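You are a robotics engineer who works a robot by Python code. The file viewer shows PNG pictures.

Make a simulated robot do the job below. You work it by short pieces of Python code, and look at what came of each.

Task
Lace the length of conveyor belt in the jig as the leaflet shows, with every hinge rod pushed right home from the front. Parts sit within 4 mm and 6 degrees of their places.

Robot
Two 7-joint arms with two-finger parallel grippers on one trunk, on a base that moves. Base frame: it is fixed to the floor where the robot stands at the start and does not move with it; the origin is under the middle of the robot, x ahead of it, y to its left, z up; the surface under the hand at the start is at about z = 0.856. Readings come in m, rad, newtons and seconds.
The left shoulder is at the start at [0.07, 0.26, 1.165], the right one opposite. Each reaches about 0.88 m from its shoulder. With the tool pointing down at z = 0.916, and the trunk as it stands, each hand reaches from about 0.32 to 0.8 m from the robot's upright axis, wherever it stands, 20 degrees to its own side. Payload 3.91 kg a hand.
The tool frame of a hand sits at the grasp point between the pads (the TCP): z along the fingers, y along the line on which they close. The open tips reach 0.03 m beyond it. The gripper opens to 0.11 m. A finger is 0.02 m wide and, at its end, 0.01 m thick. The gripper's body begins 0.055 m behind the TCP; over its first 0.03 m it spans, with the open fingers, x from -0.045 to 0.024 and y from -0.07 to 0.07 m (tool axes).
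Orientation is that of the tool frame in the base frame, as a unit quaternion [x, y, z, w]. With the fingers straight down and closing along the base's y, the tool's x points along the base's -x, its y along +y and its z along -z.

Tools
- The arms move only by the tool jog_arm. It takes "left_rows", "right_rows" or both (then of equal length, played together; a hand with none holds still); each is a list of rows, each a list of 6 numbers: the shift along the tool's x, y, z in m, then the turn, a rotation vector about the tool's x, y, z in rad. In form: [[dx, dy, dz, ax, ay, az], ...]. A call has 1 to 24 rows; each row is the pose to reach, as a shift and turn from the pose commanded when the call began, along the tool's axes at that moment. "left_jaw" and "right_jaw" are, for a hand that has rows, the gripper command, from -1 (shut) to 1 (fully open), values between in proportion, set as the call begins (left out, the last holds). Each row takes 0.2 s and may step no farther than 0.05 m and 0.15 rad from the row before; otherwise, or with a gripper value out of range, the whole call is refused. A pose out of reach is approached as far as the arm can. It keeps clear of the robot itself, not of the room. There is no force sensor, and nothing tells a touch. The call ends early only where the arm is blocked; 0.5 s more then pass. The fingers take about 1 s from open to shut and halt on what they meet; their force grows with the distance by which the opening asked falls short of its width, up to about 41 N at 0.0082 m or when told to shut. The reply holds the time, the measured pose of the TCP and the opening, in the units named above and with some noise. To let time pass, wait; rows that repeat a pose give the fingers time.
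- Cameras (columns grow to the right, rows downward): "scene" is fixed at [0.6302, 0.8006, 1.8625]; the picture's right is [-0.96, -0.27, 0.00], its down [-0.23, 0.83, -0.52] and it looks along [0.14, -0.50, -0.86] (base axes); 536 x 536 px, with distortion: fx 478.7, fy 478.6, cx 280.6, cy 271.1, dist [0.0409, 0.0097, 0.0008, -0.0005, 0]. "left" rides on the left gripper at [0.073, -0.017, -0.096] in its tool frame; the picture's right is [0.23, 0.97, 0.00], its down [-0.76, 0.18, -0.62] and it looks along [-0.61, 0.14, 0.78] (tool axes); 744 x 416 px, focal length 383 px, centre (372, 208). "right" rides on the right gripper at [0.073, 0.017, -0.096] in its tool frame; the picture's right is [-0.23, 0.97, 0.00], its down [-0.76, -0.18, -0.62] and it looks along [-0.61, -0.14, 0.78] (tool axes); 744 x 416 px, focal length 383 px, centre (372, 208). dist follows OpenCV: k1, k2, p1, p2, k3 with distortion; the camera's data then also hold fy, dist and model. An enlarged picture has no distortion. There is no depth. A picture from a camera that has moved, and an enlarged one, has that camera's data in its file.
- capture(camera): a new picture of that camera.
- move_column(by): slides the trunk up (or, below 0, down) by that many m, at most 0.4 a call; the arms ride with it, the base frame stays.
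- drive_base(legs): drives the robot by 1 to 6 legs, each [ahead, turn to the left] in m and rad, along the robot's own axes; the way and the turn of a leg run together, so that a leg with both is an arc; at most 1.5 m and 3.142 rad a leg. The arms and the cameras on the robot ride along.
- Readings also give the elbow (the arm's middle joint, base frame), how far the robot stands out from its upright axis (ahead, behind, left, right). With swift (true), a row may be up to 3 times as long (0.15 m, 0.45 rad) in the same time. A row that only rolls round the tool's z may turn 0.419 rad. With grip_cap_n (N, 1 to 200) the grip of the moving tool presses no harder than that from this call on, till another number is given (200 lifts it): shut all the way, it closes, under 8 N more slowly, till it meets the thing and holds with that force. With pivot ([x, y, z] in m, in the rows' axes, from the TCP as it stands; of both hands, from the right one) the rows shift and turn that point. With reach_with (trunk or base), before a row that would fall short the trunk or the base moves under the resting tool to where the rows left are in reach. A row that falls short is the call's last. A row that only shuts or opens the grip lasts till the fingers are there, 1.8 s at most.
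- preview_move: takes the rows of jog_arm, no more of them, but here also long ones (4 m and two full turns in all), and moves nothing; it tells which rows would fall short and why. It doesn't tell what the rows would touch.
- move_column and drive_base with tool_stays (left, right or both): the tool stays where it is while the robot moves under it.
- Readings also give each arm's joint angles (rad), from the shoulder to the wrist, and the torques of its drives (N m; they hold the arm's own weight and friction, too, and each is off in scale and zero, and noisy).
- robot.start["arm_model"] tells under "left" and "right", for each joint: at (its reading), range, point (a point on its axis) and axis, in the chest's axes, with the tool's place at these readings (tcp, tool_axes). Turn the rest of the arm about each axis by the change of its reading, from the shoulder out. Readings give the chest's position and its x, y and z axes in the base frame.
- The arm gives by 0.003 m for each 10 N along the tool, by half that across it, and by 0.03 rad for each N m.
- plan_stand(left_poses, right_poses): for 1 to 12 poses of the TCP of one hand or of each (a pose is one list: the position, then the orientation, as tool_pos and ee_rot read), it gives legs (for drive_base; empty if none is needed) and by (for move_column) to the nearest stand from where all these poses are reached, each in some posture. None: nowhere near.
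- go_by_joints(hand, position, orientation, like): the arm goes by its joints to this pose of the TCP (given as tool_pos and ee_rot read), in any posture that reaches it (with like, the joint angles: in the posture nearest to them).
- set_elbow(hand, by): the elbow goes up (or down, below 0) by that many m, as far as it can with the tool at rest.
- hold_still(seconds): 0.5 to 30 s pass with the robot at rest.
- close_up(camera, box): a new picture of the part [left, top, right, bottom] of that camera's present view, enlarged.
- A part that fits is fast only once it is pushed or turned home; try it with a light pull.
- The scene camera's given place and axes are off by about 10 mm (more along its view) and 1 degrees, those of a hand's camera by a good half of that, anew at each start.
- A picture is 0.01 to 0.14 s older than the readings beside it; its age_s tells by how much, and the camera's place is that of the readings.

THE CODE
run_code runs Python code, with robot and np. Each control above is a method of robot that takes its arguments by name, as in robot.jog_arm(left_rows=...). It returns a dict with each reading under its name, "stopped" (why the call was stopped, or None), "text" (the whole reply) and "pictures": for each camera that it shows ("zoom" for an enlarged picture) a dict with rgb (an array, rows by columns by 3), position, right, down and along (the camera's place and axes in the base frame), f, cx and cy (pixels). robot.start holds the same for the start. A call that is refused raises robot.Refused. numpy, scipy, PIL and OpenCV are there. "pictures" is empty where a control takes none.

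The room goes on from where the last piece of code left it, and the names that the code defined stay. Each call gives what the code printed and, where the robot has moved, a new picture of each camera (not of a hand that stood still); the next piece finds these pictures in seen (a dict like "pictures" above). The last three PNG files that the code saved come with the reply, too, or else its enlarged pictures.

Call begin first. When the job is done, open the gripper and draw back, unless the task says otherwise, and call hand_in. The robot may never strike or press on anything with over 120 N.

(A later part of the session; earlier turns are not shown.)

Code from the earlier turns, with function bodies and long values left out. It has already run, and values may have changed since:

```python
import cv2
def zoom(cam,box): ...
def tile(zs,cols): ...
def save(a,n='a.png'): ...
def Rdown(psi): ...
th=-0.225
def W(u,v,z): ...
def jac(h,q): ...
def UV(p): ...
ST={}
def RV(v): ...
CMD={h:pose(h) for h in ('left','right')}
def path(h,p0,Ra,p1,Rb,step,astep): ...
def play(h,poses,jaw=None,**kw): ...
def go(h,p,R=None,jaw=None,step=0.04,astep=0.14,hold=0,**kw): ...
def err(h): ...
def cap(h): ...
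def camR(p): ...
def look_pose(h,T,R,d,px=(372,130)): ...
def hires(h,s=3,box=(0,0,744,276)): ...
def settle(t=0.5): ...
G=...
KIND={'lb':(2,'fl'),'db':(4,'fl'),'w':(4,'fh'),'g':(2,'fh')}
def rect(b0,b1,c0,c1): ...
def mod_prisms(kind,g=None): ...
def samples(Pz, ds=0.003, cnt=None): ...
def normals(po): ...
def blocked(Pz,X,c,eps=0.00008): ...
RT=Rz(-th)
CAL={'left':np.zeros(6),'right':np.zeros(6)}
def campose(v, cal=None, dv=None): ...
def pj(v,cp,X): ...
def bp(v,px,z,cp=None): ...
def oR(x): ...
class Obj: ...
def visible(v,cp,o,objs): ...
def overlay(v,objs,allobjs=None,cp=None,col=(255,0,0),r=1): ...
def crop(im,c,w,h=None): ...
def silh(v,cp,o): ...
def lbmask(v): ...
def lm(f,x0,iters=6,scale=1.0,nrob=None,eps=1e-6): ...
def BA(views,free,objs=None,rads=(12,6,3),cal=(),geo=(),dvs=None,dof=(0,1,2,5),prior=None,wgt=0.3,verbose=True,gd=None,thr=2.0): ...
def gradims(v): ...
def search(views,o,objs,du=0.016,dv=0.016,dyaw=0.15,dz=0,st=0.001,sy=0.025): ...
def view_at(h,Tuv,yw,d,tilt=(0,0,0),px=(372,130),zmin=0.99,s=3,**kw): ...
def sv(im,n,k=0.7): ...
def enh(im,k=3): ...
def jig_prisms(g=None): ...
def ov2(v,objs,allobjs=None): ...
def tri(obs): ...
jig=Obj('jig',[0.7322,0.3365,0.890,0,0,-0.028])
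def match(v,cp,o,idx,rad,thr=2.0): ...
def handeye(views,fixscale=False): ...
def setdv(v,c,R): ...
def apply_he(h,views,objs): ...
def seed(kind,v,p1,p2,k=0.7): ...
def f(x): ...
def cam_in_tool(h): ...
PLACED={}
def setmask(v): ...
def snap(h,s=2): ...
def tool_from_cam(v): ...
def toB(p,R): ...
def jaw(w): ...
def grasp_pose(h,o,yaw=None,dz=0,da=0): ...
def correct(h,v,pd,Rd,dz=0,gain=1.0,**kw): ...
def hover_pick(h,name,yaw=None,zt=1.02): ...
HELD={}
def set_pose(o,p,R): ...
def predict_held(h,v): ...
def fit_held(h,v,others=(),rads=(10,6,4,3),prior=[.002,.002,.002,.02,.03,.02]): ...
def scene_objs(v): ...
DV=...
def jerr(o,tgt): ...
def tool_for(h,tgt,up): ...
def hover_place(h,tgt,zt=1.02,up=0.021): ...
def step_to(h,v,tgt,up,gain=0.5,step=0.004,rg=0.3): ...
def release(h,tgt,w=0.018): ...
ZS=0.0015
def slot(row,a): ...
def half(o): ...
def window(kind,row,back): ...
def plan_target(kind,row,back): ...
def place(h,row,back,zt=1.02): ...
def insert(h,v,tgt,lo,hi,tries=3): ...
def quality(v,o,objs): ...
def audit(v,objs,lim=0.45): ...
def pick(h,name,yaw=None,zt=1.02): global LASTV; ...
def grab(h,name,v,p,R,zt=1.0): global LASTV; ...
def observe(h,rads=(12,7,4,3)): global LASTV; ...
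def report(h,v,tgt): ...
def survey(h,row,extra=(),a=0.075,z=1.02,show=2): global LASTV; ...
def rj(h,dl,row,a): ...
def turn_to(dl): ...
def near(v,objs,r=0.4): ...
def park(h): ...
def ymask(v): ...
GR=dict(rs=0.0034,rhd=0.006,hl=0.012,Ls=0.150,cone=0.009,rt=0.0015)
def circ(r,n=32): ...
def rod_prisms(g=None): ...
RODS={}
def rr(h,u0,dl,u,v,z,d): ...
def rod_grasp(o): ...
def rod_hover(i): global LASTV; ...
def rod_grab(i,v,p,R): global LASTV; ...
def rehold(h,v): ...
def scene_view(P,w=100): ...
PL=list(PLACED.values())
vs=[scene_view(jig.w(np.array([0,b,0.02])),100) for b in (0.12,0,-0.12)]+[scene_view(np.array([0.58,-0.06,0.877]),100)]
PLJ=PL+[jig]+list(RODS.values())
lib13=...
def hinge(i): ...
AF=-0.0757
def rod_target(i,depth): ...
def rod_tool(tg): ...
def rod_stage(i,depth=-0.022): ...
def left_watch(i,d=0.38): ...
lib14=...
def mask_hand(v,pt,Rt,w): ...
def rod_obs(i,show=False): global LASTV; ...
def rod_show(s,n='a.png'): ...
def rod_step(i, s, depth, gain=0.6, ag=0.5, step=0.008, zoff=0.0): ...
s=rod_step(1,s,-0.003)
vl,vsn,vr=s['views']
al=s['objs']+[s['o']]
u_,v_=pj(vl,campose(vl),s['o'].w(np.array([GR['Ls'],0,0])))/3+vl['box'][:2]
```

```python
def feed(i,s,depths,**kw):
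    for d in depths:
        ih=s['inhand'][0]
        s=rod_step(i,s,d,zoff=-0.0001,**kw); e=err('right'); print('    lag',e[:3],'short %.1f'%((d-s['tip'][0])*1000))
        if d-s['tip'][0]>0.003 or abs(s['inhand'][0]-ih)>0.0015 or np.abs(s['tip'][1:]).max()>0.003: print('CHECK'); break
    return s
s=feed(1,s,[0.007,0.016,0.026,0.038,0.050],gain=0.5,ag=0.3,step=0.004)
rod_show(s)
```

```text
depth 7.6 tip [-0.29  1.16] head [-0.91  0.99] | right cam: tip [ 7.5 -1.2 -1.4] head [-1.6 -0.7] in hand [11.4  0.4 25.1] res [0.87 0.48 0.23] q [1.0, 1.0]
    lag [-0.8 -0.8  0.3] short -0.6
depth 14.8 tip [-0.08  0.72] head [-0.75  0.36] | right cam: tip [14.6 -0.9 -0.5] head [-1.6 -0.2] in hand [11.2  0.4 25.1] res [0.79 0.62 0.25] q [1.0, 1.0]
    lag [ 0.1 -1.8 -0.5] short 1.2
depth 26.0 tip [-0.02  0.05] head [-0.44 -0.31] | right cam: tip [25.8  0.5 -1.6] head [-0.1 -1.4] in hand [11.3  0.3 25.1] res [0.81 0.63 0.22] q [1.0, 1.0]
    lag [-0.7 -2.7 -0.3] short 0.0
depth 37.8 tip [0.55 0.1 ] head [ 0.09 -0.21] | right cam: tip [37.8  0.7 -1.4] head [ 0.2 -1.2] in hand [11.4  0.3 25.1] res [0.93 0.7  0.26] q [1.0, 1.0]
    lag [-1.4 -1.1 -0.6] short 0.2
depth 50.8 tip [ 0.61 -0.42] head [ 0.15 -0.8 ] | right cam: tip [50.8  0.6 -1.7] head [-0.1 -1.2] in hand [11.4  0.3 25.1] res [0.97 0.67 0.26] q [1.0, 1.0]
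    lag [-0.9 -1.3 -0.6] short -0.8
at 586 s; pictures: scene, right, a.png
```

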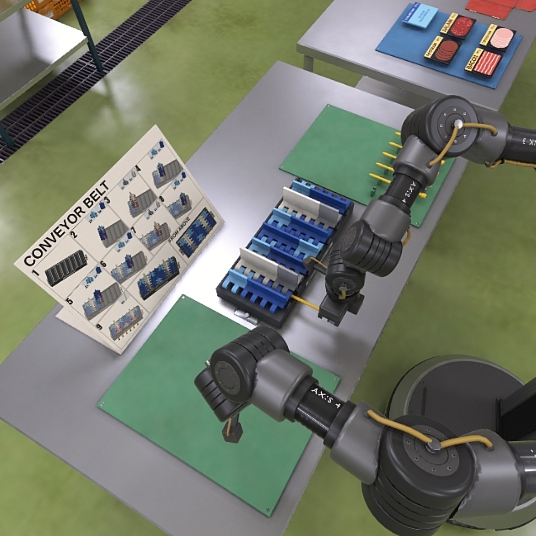

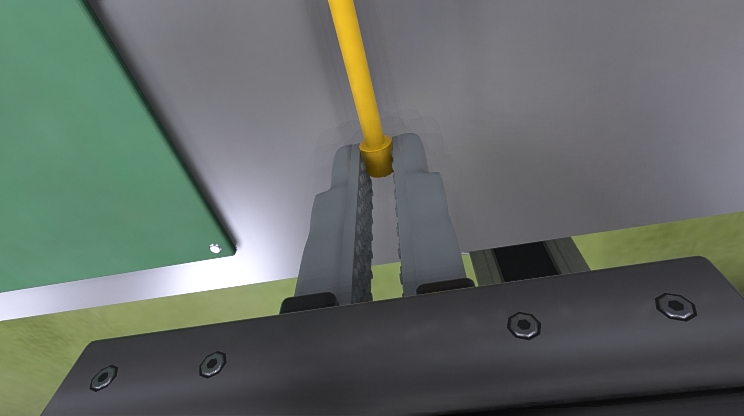

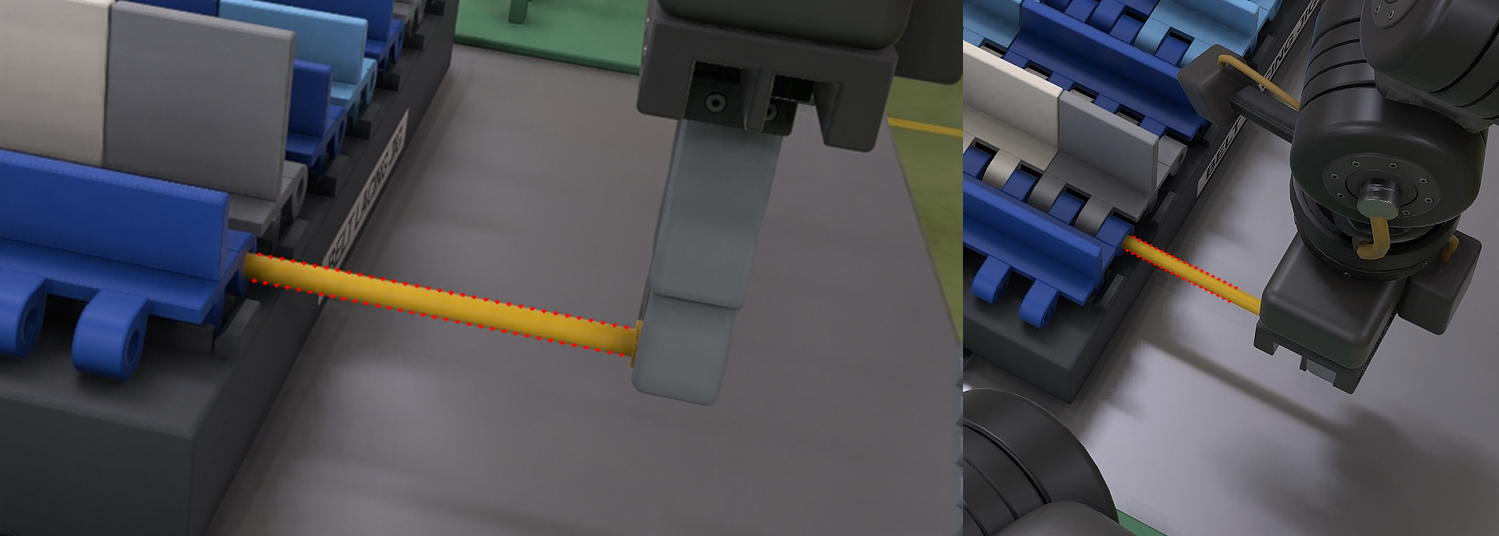

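```python
s=feed(1,s,[0.065,0.080,0.095],gain=0.4,ag=0.0,step=0.005)
lib15=r'''
def rod_obs_r(i):
    global LASTV
    h='right'; v=snap(h); o=HELD[h][0]; b,z=hinge(i); v['dv']=np.zeros(6)
    objs=[jig]+[p for p in PLACED.values() if abs(jig.l(p.x[:3])[1]-b)<0.2]
    predict_held(h,v); o.nofit=True
    fr=[p for p in objs if p.kind in KIND and abs(jig.l(p.x[:3])[1]-b)<0.03]
    e,_=BA([v],fr,objs+[o],rads=(12,7,4,3),dvs=(0.001,0.0015),dof=(0,1,2),prior=[.0007,.0003,.0002,1,1,1],verbose=False); o.nofit=False
    predict_held(h,v); BA([v],[o],objs+[o],rads=(8,4,3),dof=(0,1,2,4,5),prior=[.002,.0005,.0005,.01,.003,.005],verbose=False)
    pt,Rt=tool_from_cam(v); H=jig.l(o.x[:3])-[AF-GR['Ls'],b,z]; ih=Rt.T@(o.x[:3]-pt); v['objs']=objs+[o]; LASTV=v
    print('depth/head',(H*1000).round(2),'in hand',(ih*1000).round(1),'res',round(float(e),2),'dv',(v['dv'][:3]*1000).round(1),'lag',err(h)[:3]); return v,H,ih
def feed_r(i,H,depths,gain=0.4,step=0.005):
    for d in depths:
        pc,Rc=CMD['right']; go('right',pc+RT.T@oR(jig.x)@np.array([d-H[0],-gain*H[1],-gain*H[2]]),step=step,hold=1)
        v,H,ih=rod_obs_r(i)
        if d-H[0]>0.003: print('CHECK'); break
    return v,H
'''
exec(lib15)
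v,H,ih=rod_obs_r(1)
sv(overlay(v,v['objs']),'b.png'); rod_show(s)
```

```text
depth 65.6 tip [-0.48  0.47] head [-1.17  0.52] | right cam: tip [65.6 -1.3  0.1] head [-2.   0.7] in hand [11.4  0.3 25.1] res [1.02 0.7  0.27] q [1.0, 1.0]
    lag [ 0.2 -2.   0.3] short -0.6
depth 80.7 tip [-0.22 -0.14] head [-0.37 -0.18] | right cam: tip [80.7  0.4 -0.9] head [-0.4 -0.4] in hand [11.4  0.4 25.1] res [1.13 0.73 0.24] q [1.0, None]
    lag [-0.3 -2.5 -0.7] short -0.7
depth 93.2 tip [-0.22 -0.05] head [-0.23  0.04] | right cam: tip [93.3  1.1 -0.9] head [ 0.1 -0.3] in hand [11.5  0.3 25.1] res [1.15 0.79 0.26] q [1.0, None]
    lag [ 0.  -2.   0.6] short 1.8
depth/head [93.78  0.53 -0.03] in hand [11.5  0.3 25. ] res 0.54 dv [0.4 0.3 0.1] lag [ 0.1 -2.1  0.6]
at 591 s; pictures: scene, right, b.png, a.png
```

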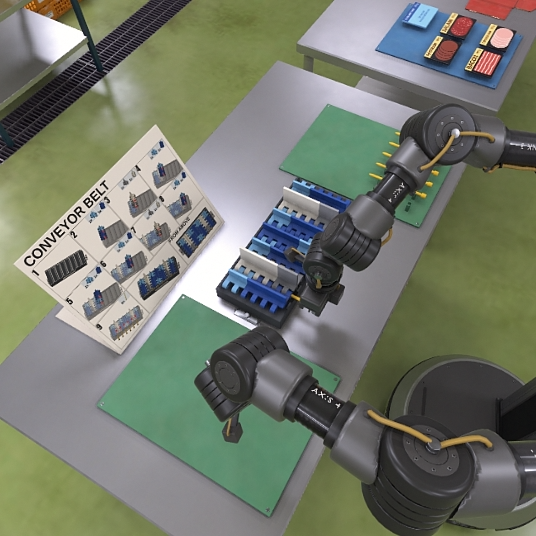

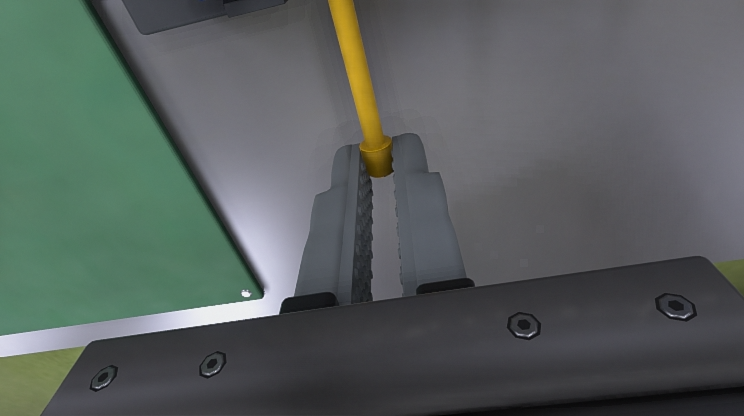

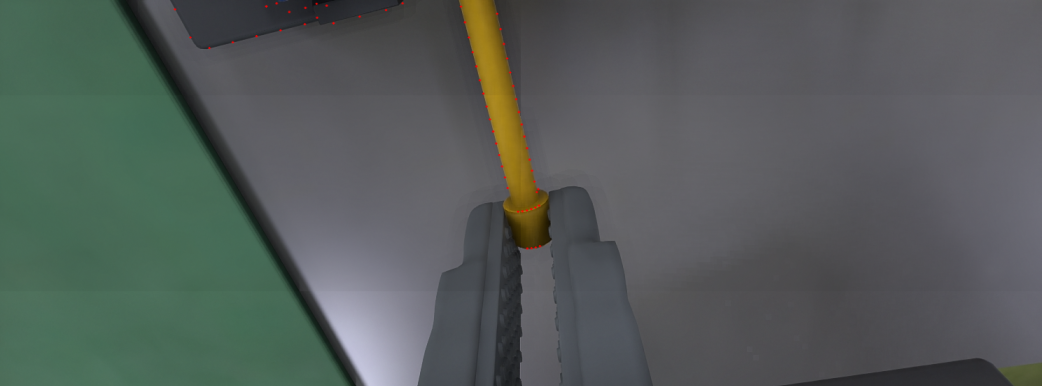

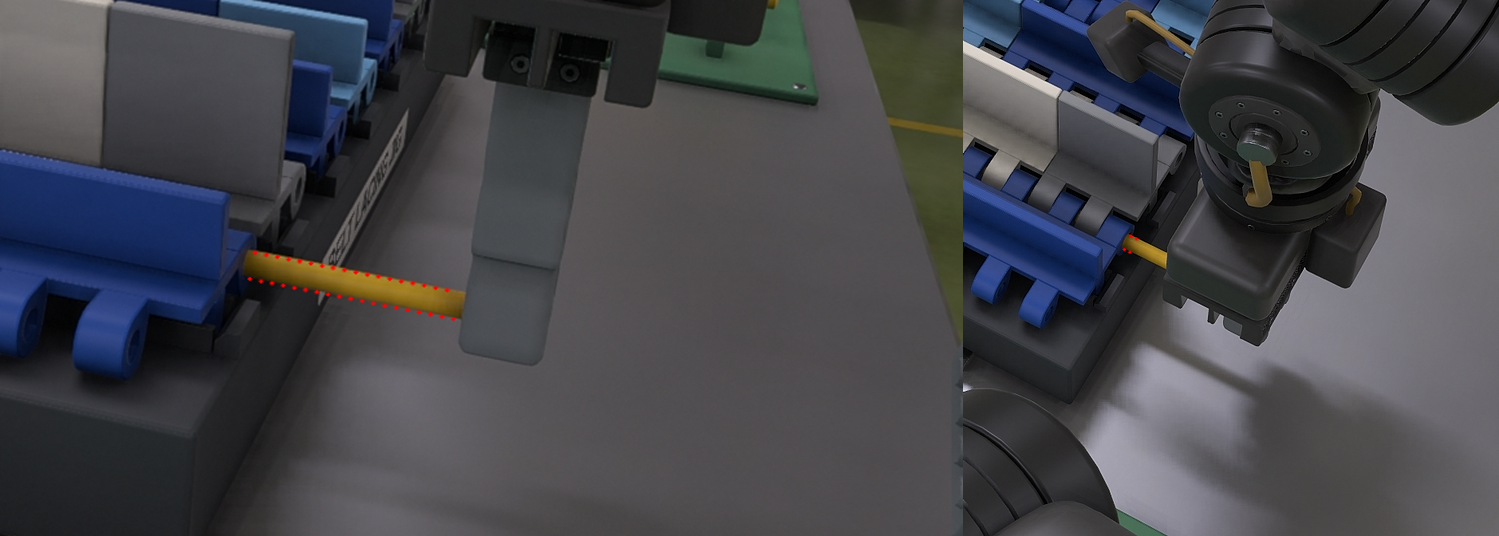

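```python
pc,Rc=CMD['right']; go('right',pc+RT.T@np.array([0,-0.0008,0]))
v,H=feed_r(1,H,[0.110,0.124,0.136,0.144],gain=0.2)
def left_zoom(P,w=124):
    c=cap('left'); c=dict(c,hand='left'); u_,v_=pj(c,campose(c),P); hh=w*416/744
    return zoom('left',[u_-w/2,v_-hh/2,u_+w/2,v_+hh/2])['rgb'][::-1,::-1]
def mouth(i): b,z=hinge(i); return jig.w(np.array([AF,b,z]))
sv(overlay(v,v['objs']),'a.png'); save(left_zoom(mouth(1)),'b.png')
```

```text
depth/head [109.07  -0.15  -0.47] in hand [11.5  0.3 25. ] res 0.39 dv [-0.7 -0.4 -0.2] lag [-0.2 -0.6 -0.6]
depth/head [124.71  -0.67  -0.54] in hand [11.5  0.4 25. ] res 0.69 dv [-0.8 -0.1  0.5] lag [ 0.5 -1.1 -0. ]
depth/head [135.94   0.05   0.06] in hand [11.4  0.4 25. ] res 0.74 dv [-0.7 -0.   0.1] lag [ 1.  -1.4  0.2]
depth/head [144.07  -0.32   0.68] in hand [11.5  0.5 25. ] res 1.03 dv [-1.3  0.8 -0.3] lag [ 1.  -2.3  0.2]
at 598 s; pictures: scene, right, a.png, b.png
```

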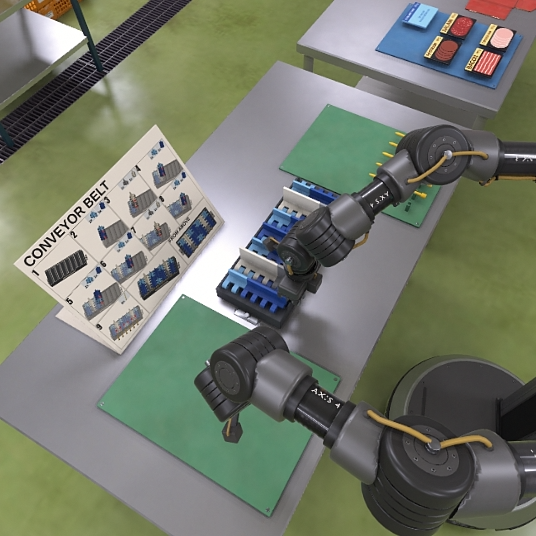

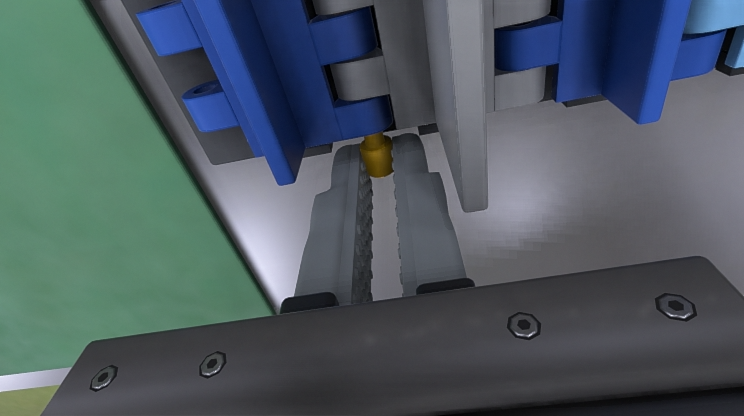

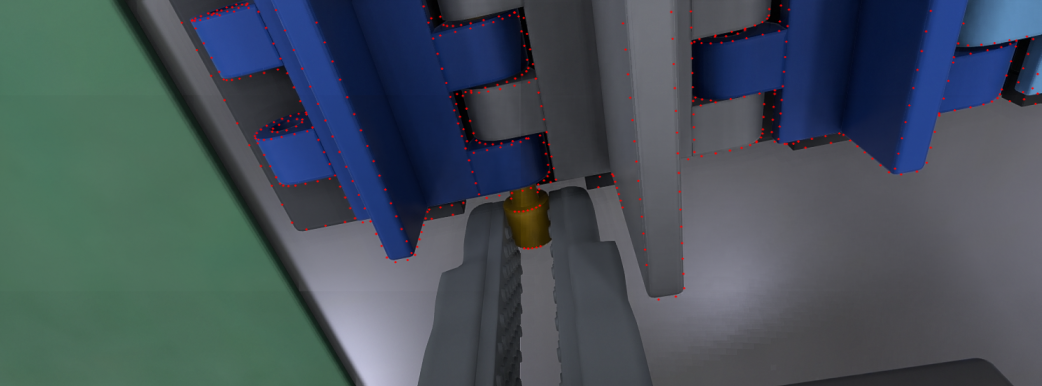

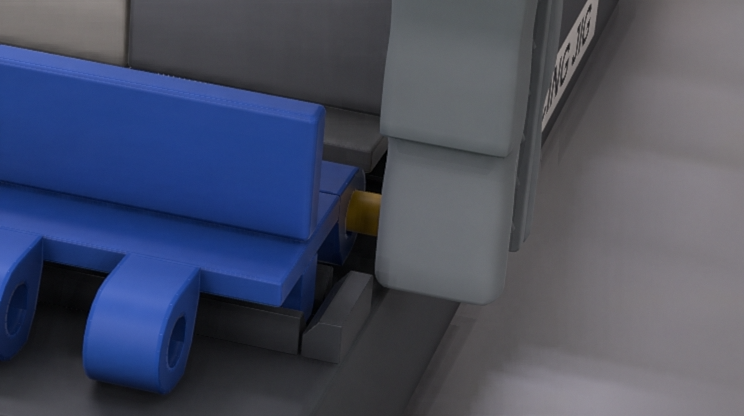

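```python
ims=[]
for dd in (0.004,0.003,0.002,0.0015):
    pc,Rc=CMD['right']; go('right',pc+RT.T@oR(jig.x)@np.array([dd,0,0]),step=0.002,hold=1)
    v,H,ih=rod_obs_r(1); print(np.round(ST['right_joint torques'],1)); ims.append(crop(v['rgb'],(750,290),360,300))
save(tile(ims,4),'a.png'); save(left_zoom(mouth(1)),'b.png')
```

```text
depth/head [148.1    0.01   0.21] in hand [11.4  0.5 25. ] res 0.85 dv [-1.2 -0.3  0.6] lag [ 0.4 -0.5 -0.6]
[23.8  5.   3.7 -4.9 -0.1  0.4 -0.3]
depth/head [150.47   0.27  -0.07] in hand [11.4  0.5 25. ] res 0.86 dv [-0.4  0.1  0.6] lag [ 0.3  0.1 -0.3]
[22.9  4.6  3.9 -5.  -0.2  0.4 -0.2]
depth/head [151.37   0.08   0.38] in hand [11.4  0.5 25. ] res 0.87 dv [-0.5  0.9  0.8] lag [-2.1 -0.7 -0.6]
[24.6  5.4  2.4 -5.3  0.  -0.3 -0.2]
depth/head [151.47   0.07   0.64] in hand [11.4  0.5 25. ] res 0.89 dv [-0.9  0.4  0.4] lag [-3.4 -0.7 -0.3]
[25.6  7.1  1.6 -6.8 -0.  -0.7 -0.3]
at 603 s; pictures: scene, right, a.png, b.png
```

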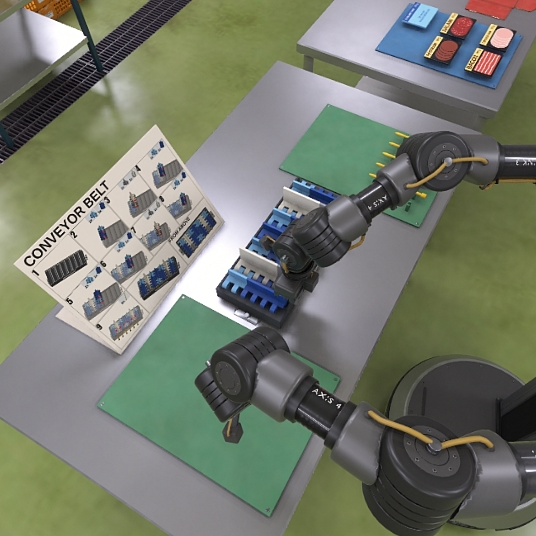

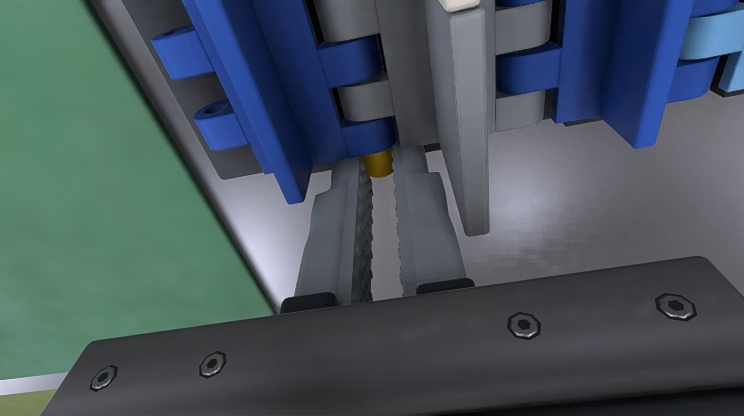

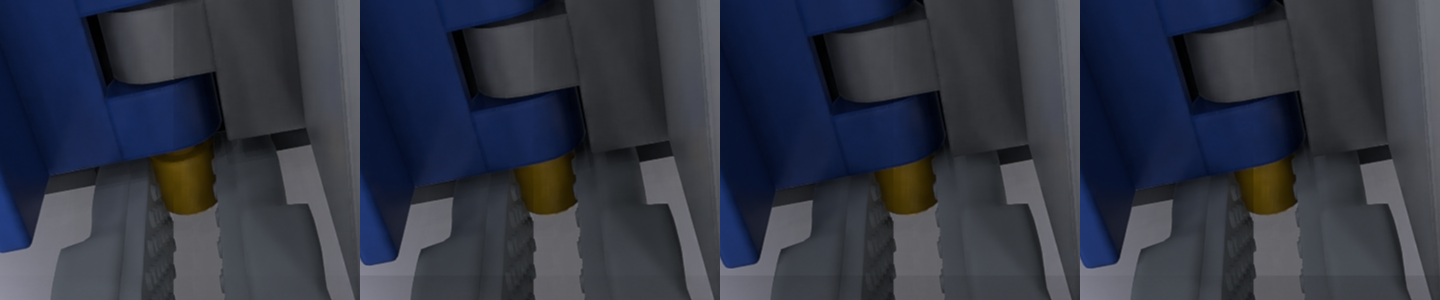

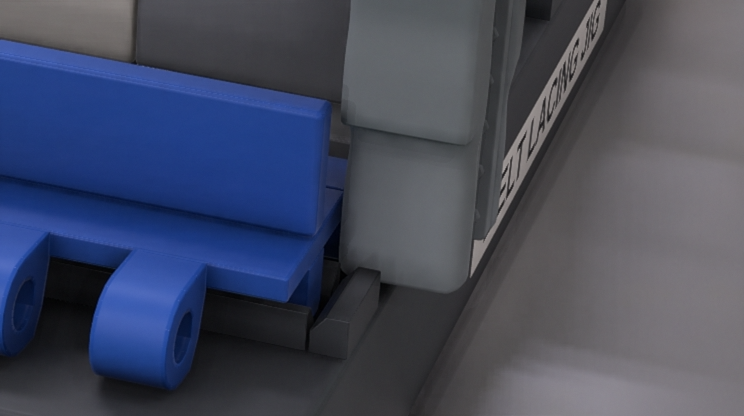

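```python
ims=[]
for dd in (-0.004,-0.002,-0.0015):
    pc,Rc=CMD['right']; go('right',pc+RT.T@oR(jig.x)@np.array([dd,0,0]),step=0.002,hold=1)
    v,H,ih=rod_obs_r(1); print(np.round(ST['right_joint torques'],1),[round(float(jig.l(PLACED[k].x[:3])[0]*1000),1) for k in ('d2','gL')]); ims.append(crop(v['rgb'],(750,290),360,300))
save(tile(ims,3),'a.png'); save(left_zoom(mouth(1)),'b.png')
```

```text
depth/head [150.86  -0.18   0.31] in hand [11.4  0.5 25. ] res 0.84 dv [-1.   0.2  0.1] lag [ 1.3 -1.   0.2]
[23.8  4.2  3.6 -4.4 -0.1  0.4 -0.2] [-24.3, -49.4]
depth/head [148.6   -0.17   0.11] in hand [11.4  0.5 25. ] res 0.88 dv [0.5 1.  0.6] lag [-0.  -1.3 -0.3]
[23.5  4.4  3.4 -4.2 -0.1  0.5 -0.1] [-24.5, -49.5]
depth/head [147.61  -0.47   0.56] in hand [11.4  0.5 25. ] res 0.76 dv [ 0.4 -0.   0.8] lag [ 0.8 -1.9 -0. ]
[23.4  4.   3.8 -4.2 -0.2  0.4 -0.2] [-24.5, -49.6]
at 606 s; pictures: scene, right, a.png, b.png
```

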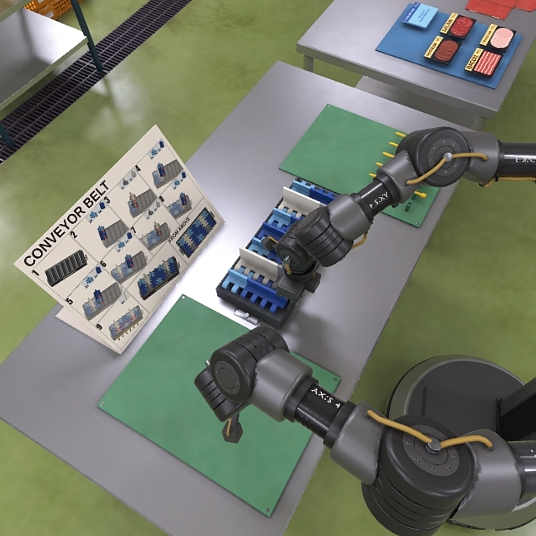

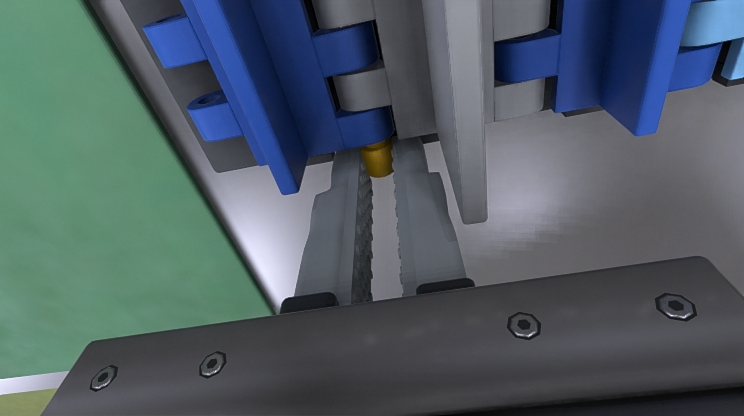

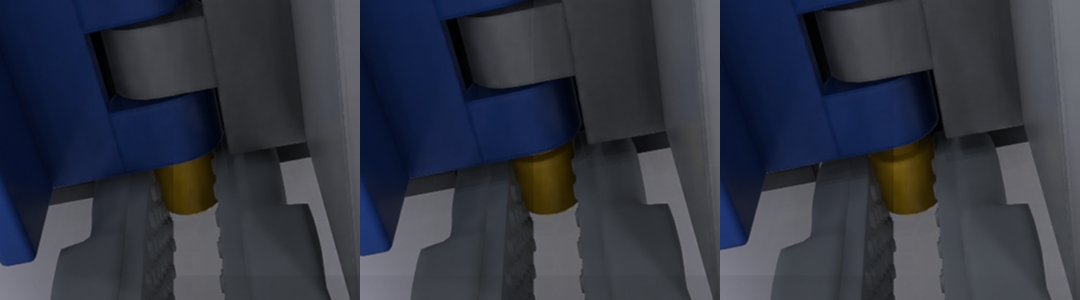

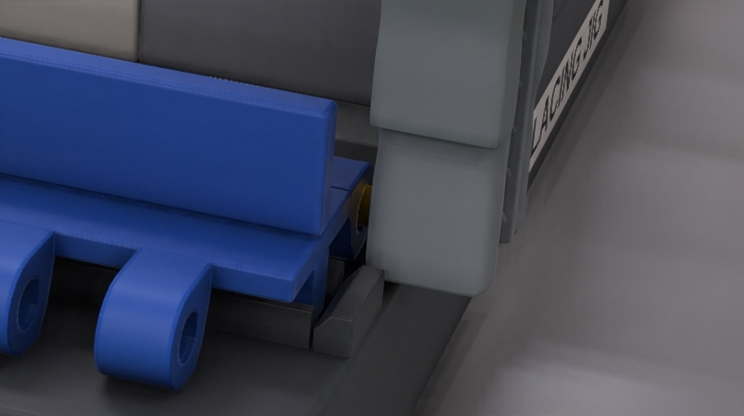

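```python
def along(d,step=0.004,dz=0,db=0,hold=1,**kw):
    pc,Rc=CMD['right']; return go('right',pc+RT.T@oR(jig.x)@np.array([d,db,dz]),step=step,hold=hold,**kw)
along(0.006,0.002); v,H,ih=rod_obs_r(1)
along(-0.0015)
along(0,jaw=jaw(0.02),hold=2)
o=HELD.pop('right')[0]; PLACED[o.name]=o
along(-0.025,0.01)
along(0,jaw=-1,hold=3)
im1=left_zoom(mouth(1),62)
save(im1,'a.png')
```

```text
depth/head [151.41   0.33   0.11] in hand [11.4  0.5 25. ] res 0.77 dv [-1.4 -0.1  0.1] lag [-1.2 -0.8 -1.5]
at 617 s; pictures: scene, right, a.png
```

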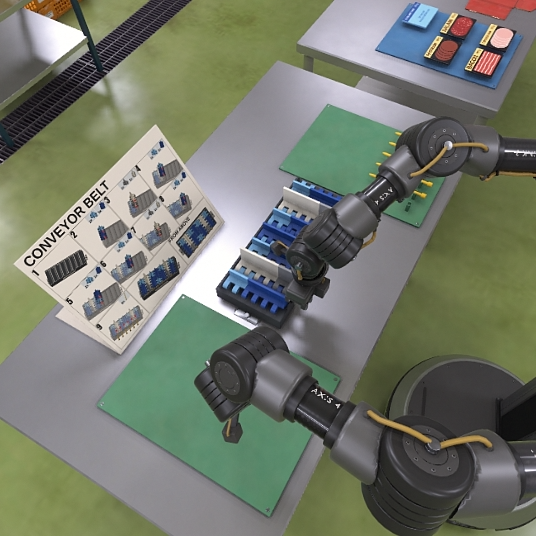

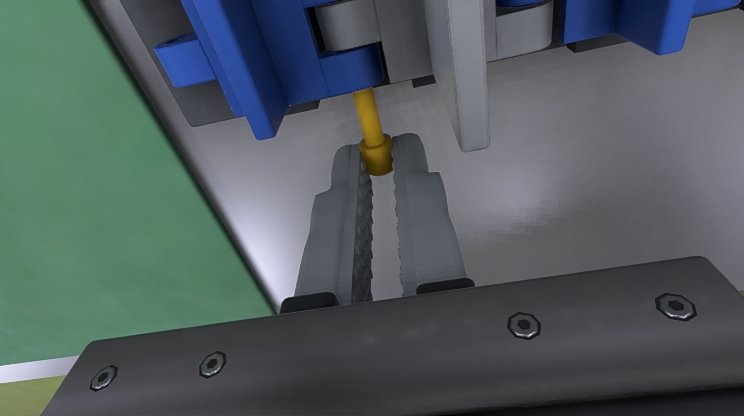

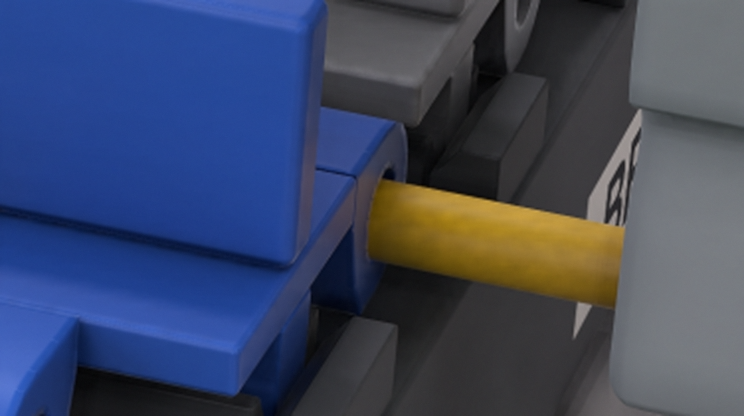

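```python
print(ST['right_grip_width'])
o=PLACED.pop('rod0'); HELD['right']=(o,np.array([0.012,0.0004,0.025]),RV([0,0,0.009])@Rdown(np.pi).T@np.eye(3))
v,H,ih=rod_obs_r(1)
v,H=feed_r(1,H,[0.139],gain=0.3)
along(0,jaw=jaw(0.022),hold=2); print('opening',ST['right_grip_width']); assert ST['right_grip_width']>0.019
o=HELD.pop('right')[0]; PLACED[o.name]=o
along(-0.018,0.01)
along(0,jaw=-1,hold=3); print('opening',ST['right_grip_width'])
save(left_zoom(mouth(1),124),'a.png')
```

```text
0.0105
depth/head [126.85   0.21  -0.39] in hand [12.2  0.4 25. ] res 0.53 dv [-0.8  0.5  0.2] lag [ 0.1 -1.5 -0.5]
depth/head [139.08   0.19  -0.33] in hand [12.1  0.5 25. ] res 0.55 dv [-0.8  0.4  0.3] lag [-0.3 -2.  -1.6]
opening 0.0224
opening 0.0002
at 623 s; pictures: scene, right, a.png
```

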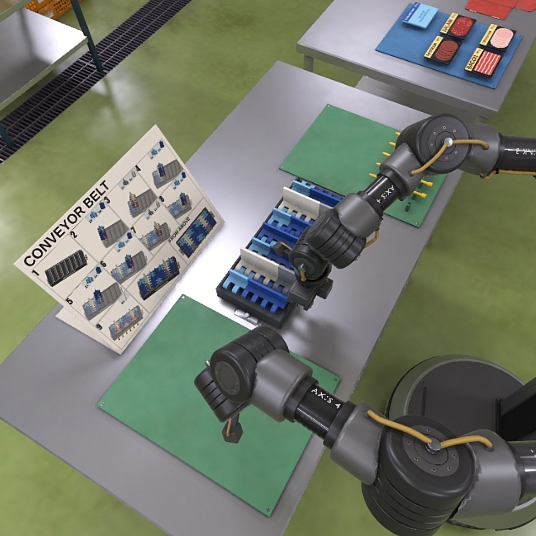

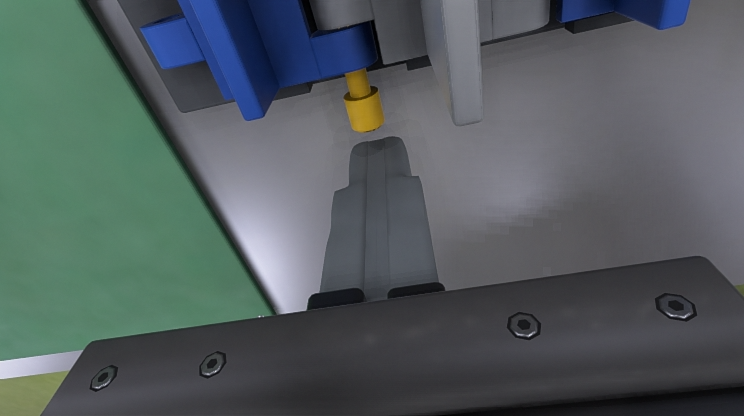

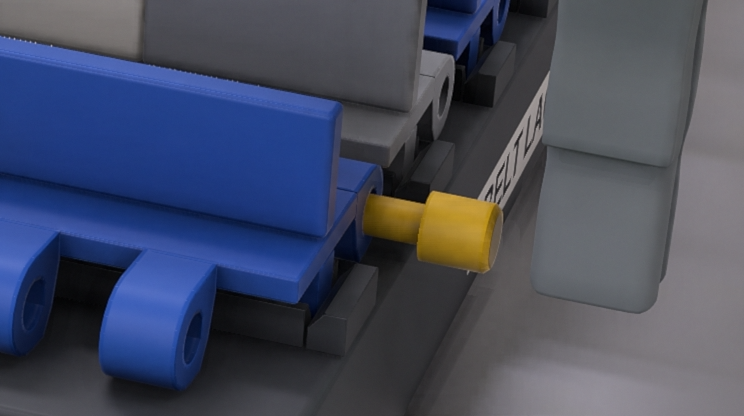

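```python
lib16=r'''
def head_obs(i,o):
    global LASTV
    h='right'; v=snap(h); b,z=hinge(i); v['dv']=np.zeros(6)
    objs=[jig]+[p for p in PLACED.values() if abs(jig.l(p.x[:3])[1]-b)<0.2]
    fr=[p for p in objs if p.kind in KIND and abs(jig.l(p.x[:3])[1]-b)<0.08]
    o.nofit=True
    e,_=BA([v],fr,objs,rads=(12,7,4,3),dvs=(0.001,0.0015),dof=(0,1,2),prior=[.0007,.0003,.0002,1,1,1],verbose=False); o.nofit=False
    pt,Rt=tool_from_cam(v); v['objs']=objs; LASTV=v
    f=jig.l(pt+Rt@np.array([0.01,0.00045,0.025]))
    fm=[p for p in PLACED.values() if p.kind in KIND and jig.l(p.x[:3])[0]<0 and abs(jig.l(p.x[:3])[1]-b-0.0254)<0.005][0]
    face=jig.l(fm.x[:3])[0]-half(fm)+0.00043
    print('finger to knuckle face %.2f'%((face-f[0])*1000),'face %.2f'%(face*1000),'off',((f[1:]-[b,z])*1000).round(1),'res',round(float(e),2),'lag',err(h)[:3],np.round(ST['right_joint torques'],1)[4:6])
    return v,face-f[0],f[1:]-[b,z]
'''
exec(lib16)
def set_rod(o,i,depth):
    o.x=np.r_[jig.w(rod_target(i,depth)),0,0,jig.x[5]]
v,g,off=head_obs(1,o)
ims=[]
along(g-0.012-0.002,db=-off[0]*0.7,dz=-off[1]*0.7); set_rod(o,1,0.150); v,g,off=head_obs(1,o); ims.append(left_zoom(mouth(1),62))
for dd in (0.004,0.002,0.002):
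    along(dd,0.002); v,g,off=head_obs(1,o); ims.append(left_zoom(mouth(1),62))
along(-0.02,0.008)
save(tile(ims,2),'a.png'); save(left_zoom(mouth(1),62),'b.png')
```

```text
finger to knuckle face 30.05 face -76.55 off [-0.7 -0. ] res 0.43 lag [-0.1 -1.5 -1.4] [-0.2  0.4]
finger to knuckle face 14.57 face -76.54 off [-0.2  0.4] res 0.56 lag [-0.2 -0.7  0.4] [-0.1  0.5]
finger to knuckle face 10.14 face -76.59 off [ 0.1 -0.1] res 0.75 lag [-1.4 -1.  -1.3] [-0.1  0.3]
finger to knuckle face 9.19 face -76.83 off [ 0.2 -0.1] res 0.81 lag [-2.2 -0.7 -1.8] [ 0.2 -0.4]
finger to knuckle face 8.97 face -76.87 off [ 0.  -0.1] res 0.8 lag [-3.9 -0.8 -1.8] [ 0.3 -1.1]
at 630 s; pictures: scene, right, a.png, b.png
```

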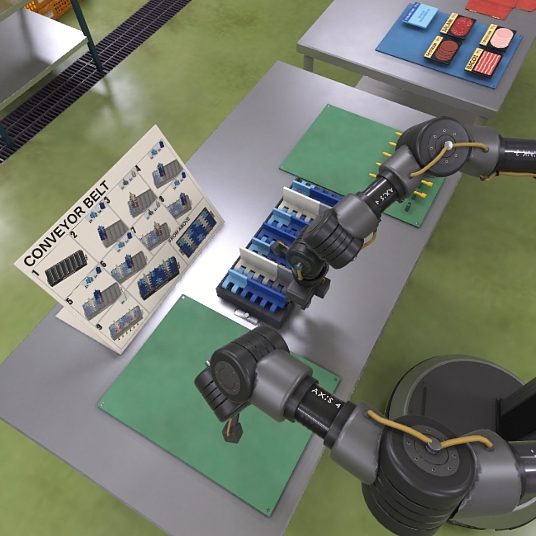

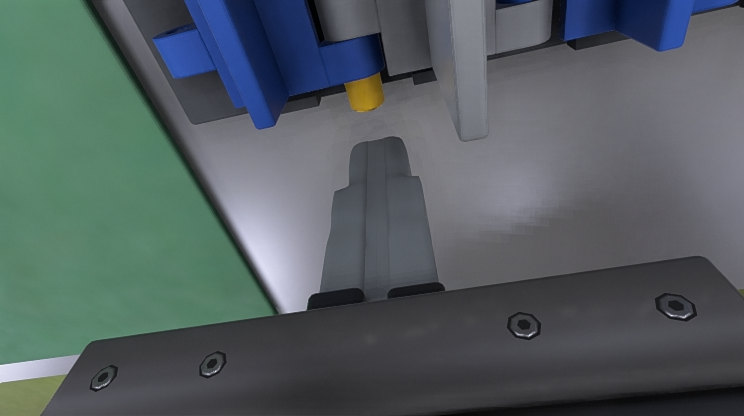

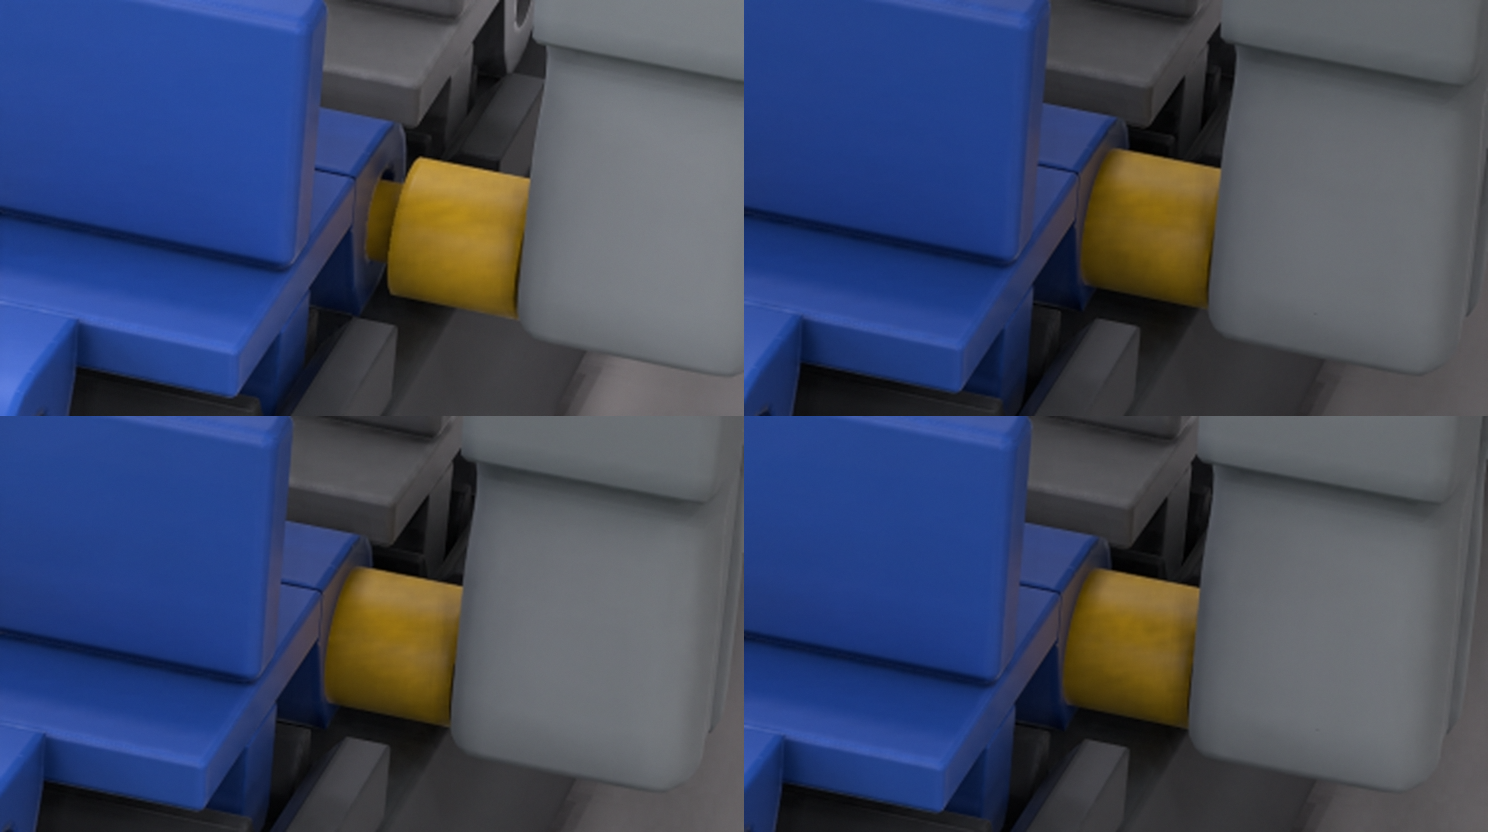

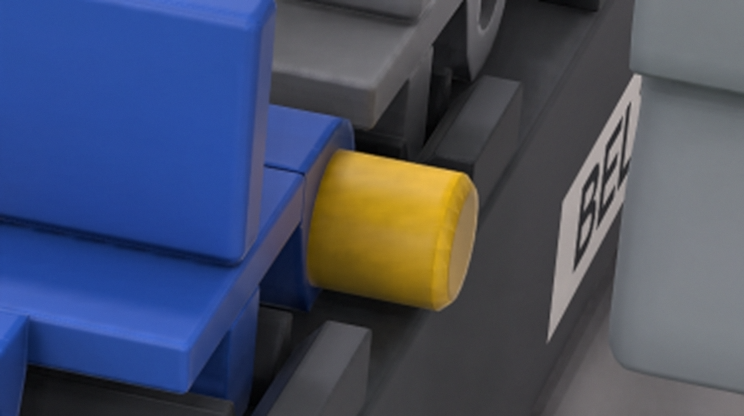

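```python
def refit_front(v,i):
    b,z=hinge(i); objs=v['objs']
    for p in objs:
        if p.kind in KIND and abs(jig.l(p.x[:3])[1]-b)<0.08 and jig.l(p.x[:3])[0]<0: print(p.name,(jig.l(p.x[:3])*1000).round(2),quality(v,p,objs))
def nominal(o,da=0.0008):
    l=jig.l(o.x[:3]); r_=round(l[1]/0.0508); an=(0.0762-half(o))*np.sign(l[0]); flip=np.pi*round((o.x[5]-jig.x[5])/np.pi)
    o.x=np.r_[jig.w(np.array([an+da,r_*0.0508,ZS+0.0002*(-r_)/1.5-0.0001])),0,0,jig.x[5]+flip]
for k in ('d2','gL'): nominal(PLACED[k],0.0012)
set_rod(o,1,0.1514)
along(0,jaw=jaw(0.02),hold=1)
v,g,off=head_obs(1,o); refit_front(v,1)
pt,Rt=tool_from_cam(v); f=jig.l(pt+Rt@np.array([0.01,0.00045,0.025])); print(f*1000)
along(-0.0833-f[0],db=-off[0],dz=-off[1])
along(0,jaw=-1,hold=6,grip_cap_n=10); print('grip',ST['right_grip_width'])
ims=[left_zoom(mouth(1),62)]
along(-0.005,0.002); print('grip',ST['right_grip_width'],err('right')); ims.append(left_zoom(mouth(1),62))
save(tile(ims,2),'a.png')
```

```text
finger to knuckle face 27.61 face -74.39 off [0.6 0.2] res 0.66 lag [-0.5 -0.8 -0.7] [-0.2  0.3]
d2 [-24.02 152.23   0.94] 0.69
gL [-50.04 101.62   1.16] 0.51
d4 [-25.42  50.96   1.18] 0.83
[-102.002   127.2767    9.323 ]
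grip 0.0105
grip 0.0105 [ 0.6 -0.1  0.5  0.1 -5.  -1. ]
at 636 s; pictures: scene, right, a.png
```

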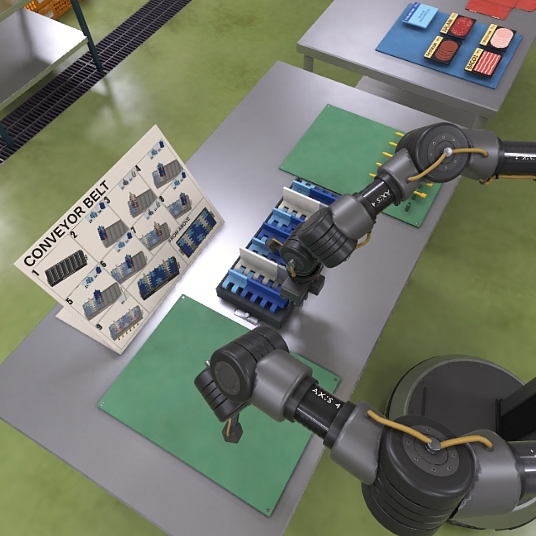

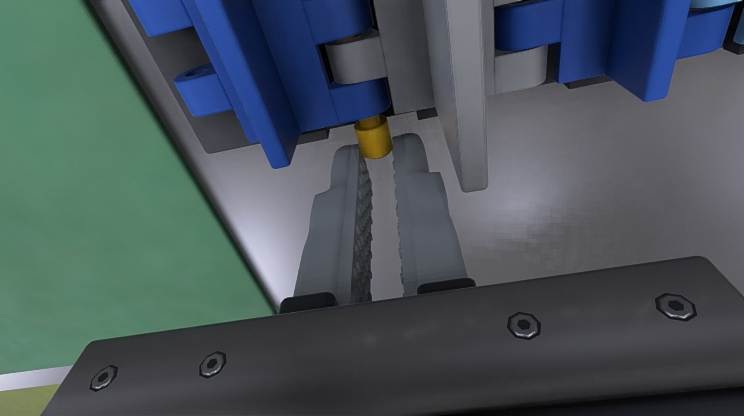

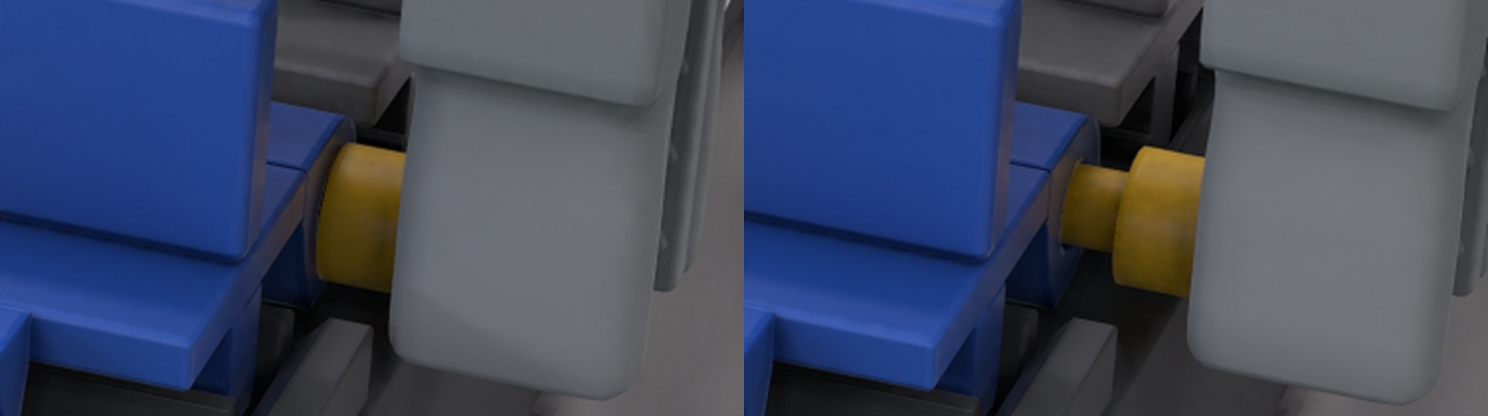

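```python
def force(h,tau0):
    q=np.array(ST[h+'_joint angles']); pp,RR,J=jac(h,q); A=J[3:]/0.3
    Jp=J[:3]+np.cross(A.T,RR@np.array([0.01,0,0.025])).T
    F=np.linalg.lstsq(Jp.T,np.array(ST[h+'_joint torques'])-tau0,rcond=None)[0]
    return (RT@np.array(ST['chest axes']).T@F).round(1)
along(0,jaw=jaw(0.022),hold=3,grip_cap_n=200); print(ST['right_grip_width'])
along(-0.012,0.006); along(0,jaw=-1,hold=3); print(ST['right_grip_width'])
v,g,off=head_obs(1,o); tau0=np.array(ST['right_joint torques'])
along(g-0.0115,db=-off[0]*0.7,dz=-off[1]*0.7); ims=[]
for dd in (0.003,0.002,0.002,0.002):
    along(dd,0.002); v,g,off=head_obs(1,o); print('  F',force('right',tau0)); ims.append(left_zoom(mouth(1),62)[60:360,150:600])
    if force('right',tau0)[0]>40: break
along(-0.026,0.008)
save(tile(ims,4),'a.png')
```

```text
0.0218
0.0002
finger to knuckle face 26.36 face -74.41 off [ 0.  -0.1] res 0.71 lag [-0.2 -0.7 -1.1] [-0.   0.4]
finger to knuckle face 9.95 face -74.43 off [-0.   0.2] res 0.8 lag [-4.2 -0.2 -0.1] [ 0.2 -0.6]
  F [ 4.4 -0.2  0.6]
finger to knuckle face 10.06 face -74.42 off [-0.1  0.2] res 0.67 lag [-5.2 -1.1 -1. ] [ 0.3 -1.6]
  F [ 9.8 -0.7  0.6]
finger to knuckle face 11.37 face -74.32 off [-0.   0.2] res 0.69 lag [-7.  -0.9 -0.9] [ 0.9 -2.1]
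  F [12.3  2.5  0.1]
finger to knuckle face 11.26 face -74.30 off [-0.1  0.3] res 0.69 lag [-8.9 -0.9 -0.9] [ 0.9 -2.9]
  F [16.4  1.7  0.3]
at 647 s; pictures: scene, right, a.png
```

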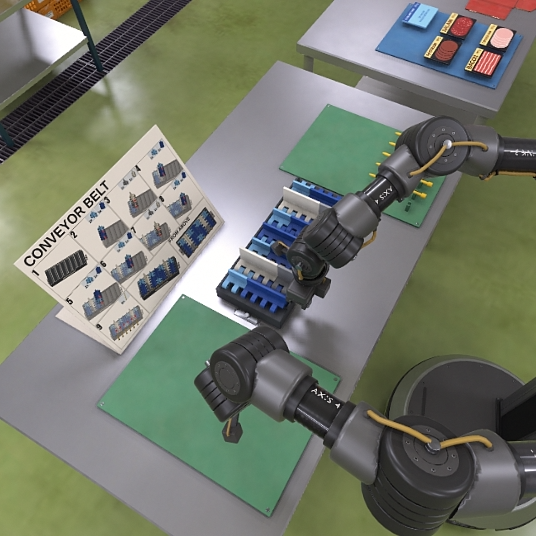

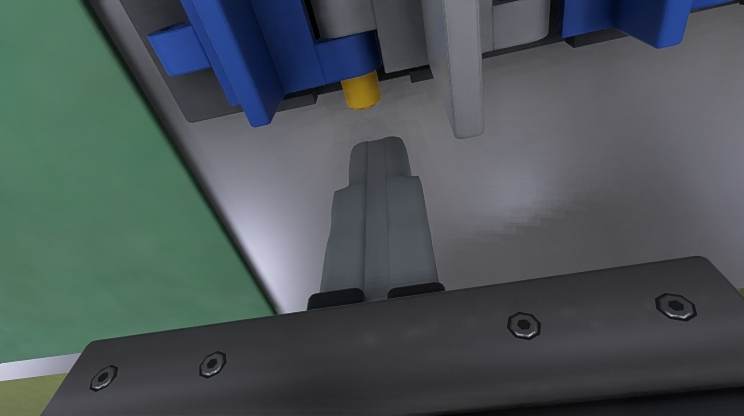

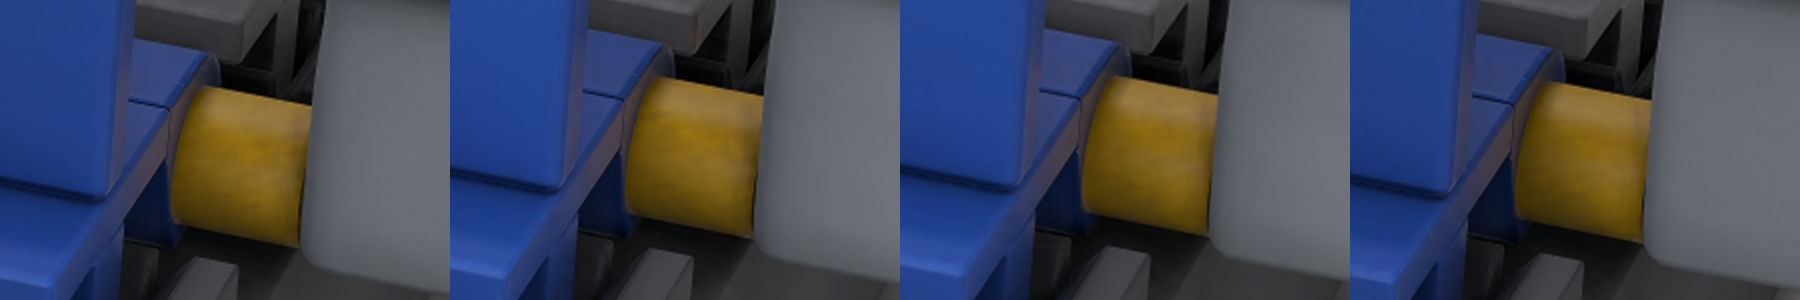

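```python
def pull_test(i,o):
    along(0,jaw=jaw(0.02),hold=1)
    v,g,off=head_obs(i,o)
    pt,Rt=tool_from_cam(v); f=jig.l(pt+Rt@np.array([0.01,0.00045,0.025]))
    along(-0.0835-f[0],db=-off[0],dz=-off[1])
    along(0,jaw=-1,hold=6,grip_cap_n=10); w0=ST['right_grip_width']; tau0=np.array(ST['right_joint torques'])
    ims=[left_zoom(mouth(i),62)[60:360,150:650]]
    along(-0.006,0.002); print('grip',w0,ST['right_grip_width'],'lag',err('right')[:3],'F',force('right',tau0)); ims.append(left_zoom(mouth(i),62)[60:360,150:650])
    along(0,jaw=jaw(0.022),hold=3,grip_cap_n=200); along(-0.012,0.006); along(0,jaw=-1,hold=3); assert ST['right_grip_width']<0.002
    return ims
ims=pull_test(1,o)
save(tile(ims,2),'a.png')
```

```text
finger to knuckle face 28.04 face -74.40 off [-0. -0.] res 0.63 lag [ 1.  -1.7 -0.5] [-0.1  0.5]
grip 0.0107 0.0107 lag [ 1.8 -1.2 -1.4] F [ 1.   0.1 -1.1]
at 657 s; pictures: scene, a.png
```

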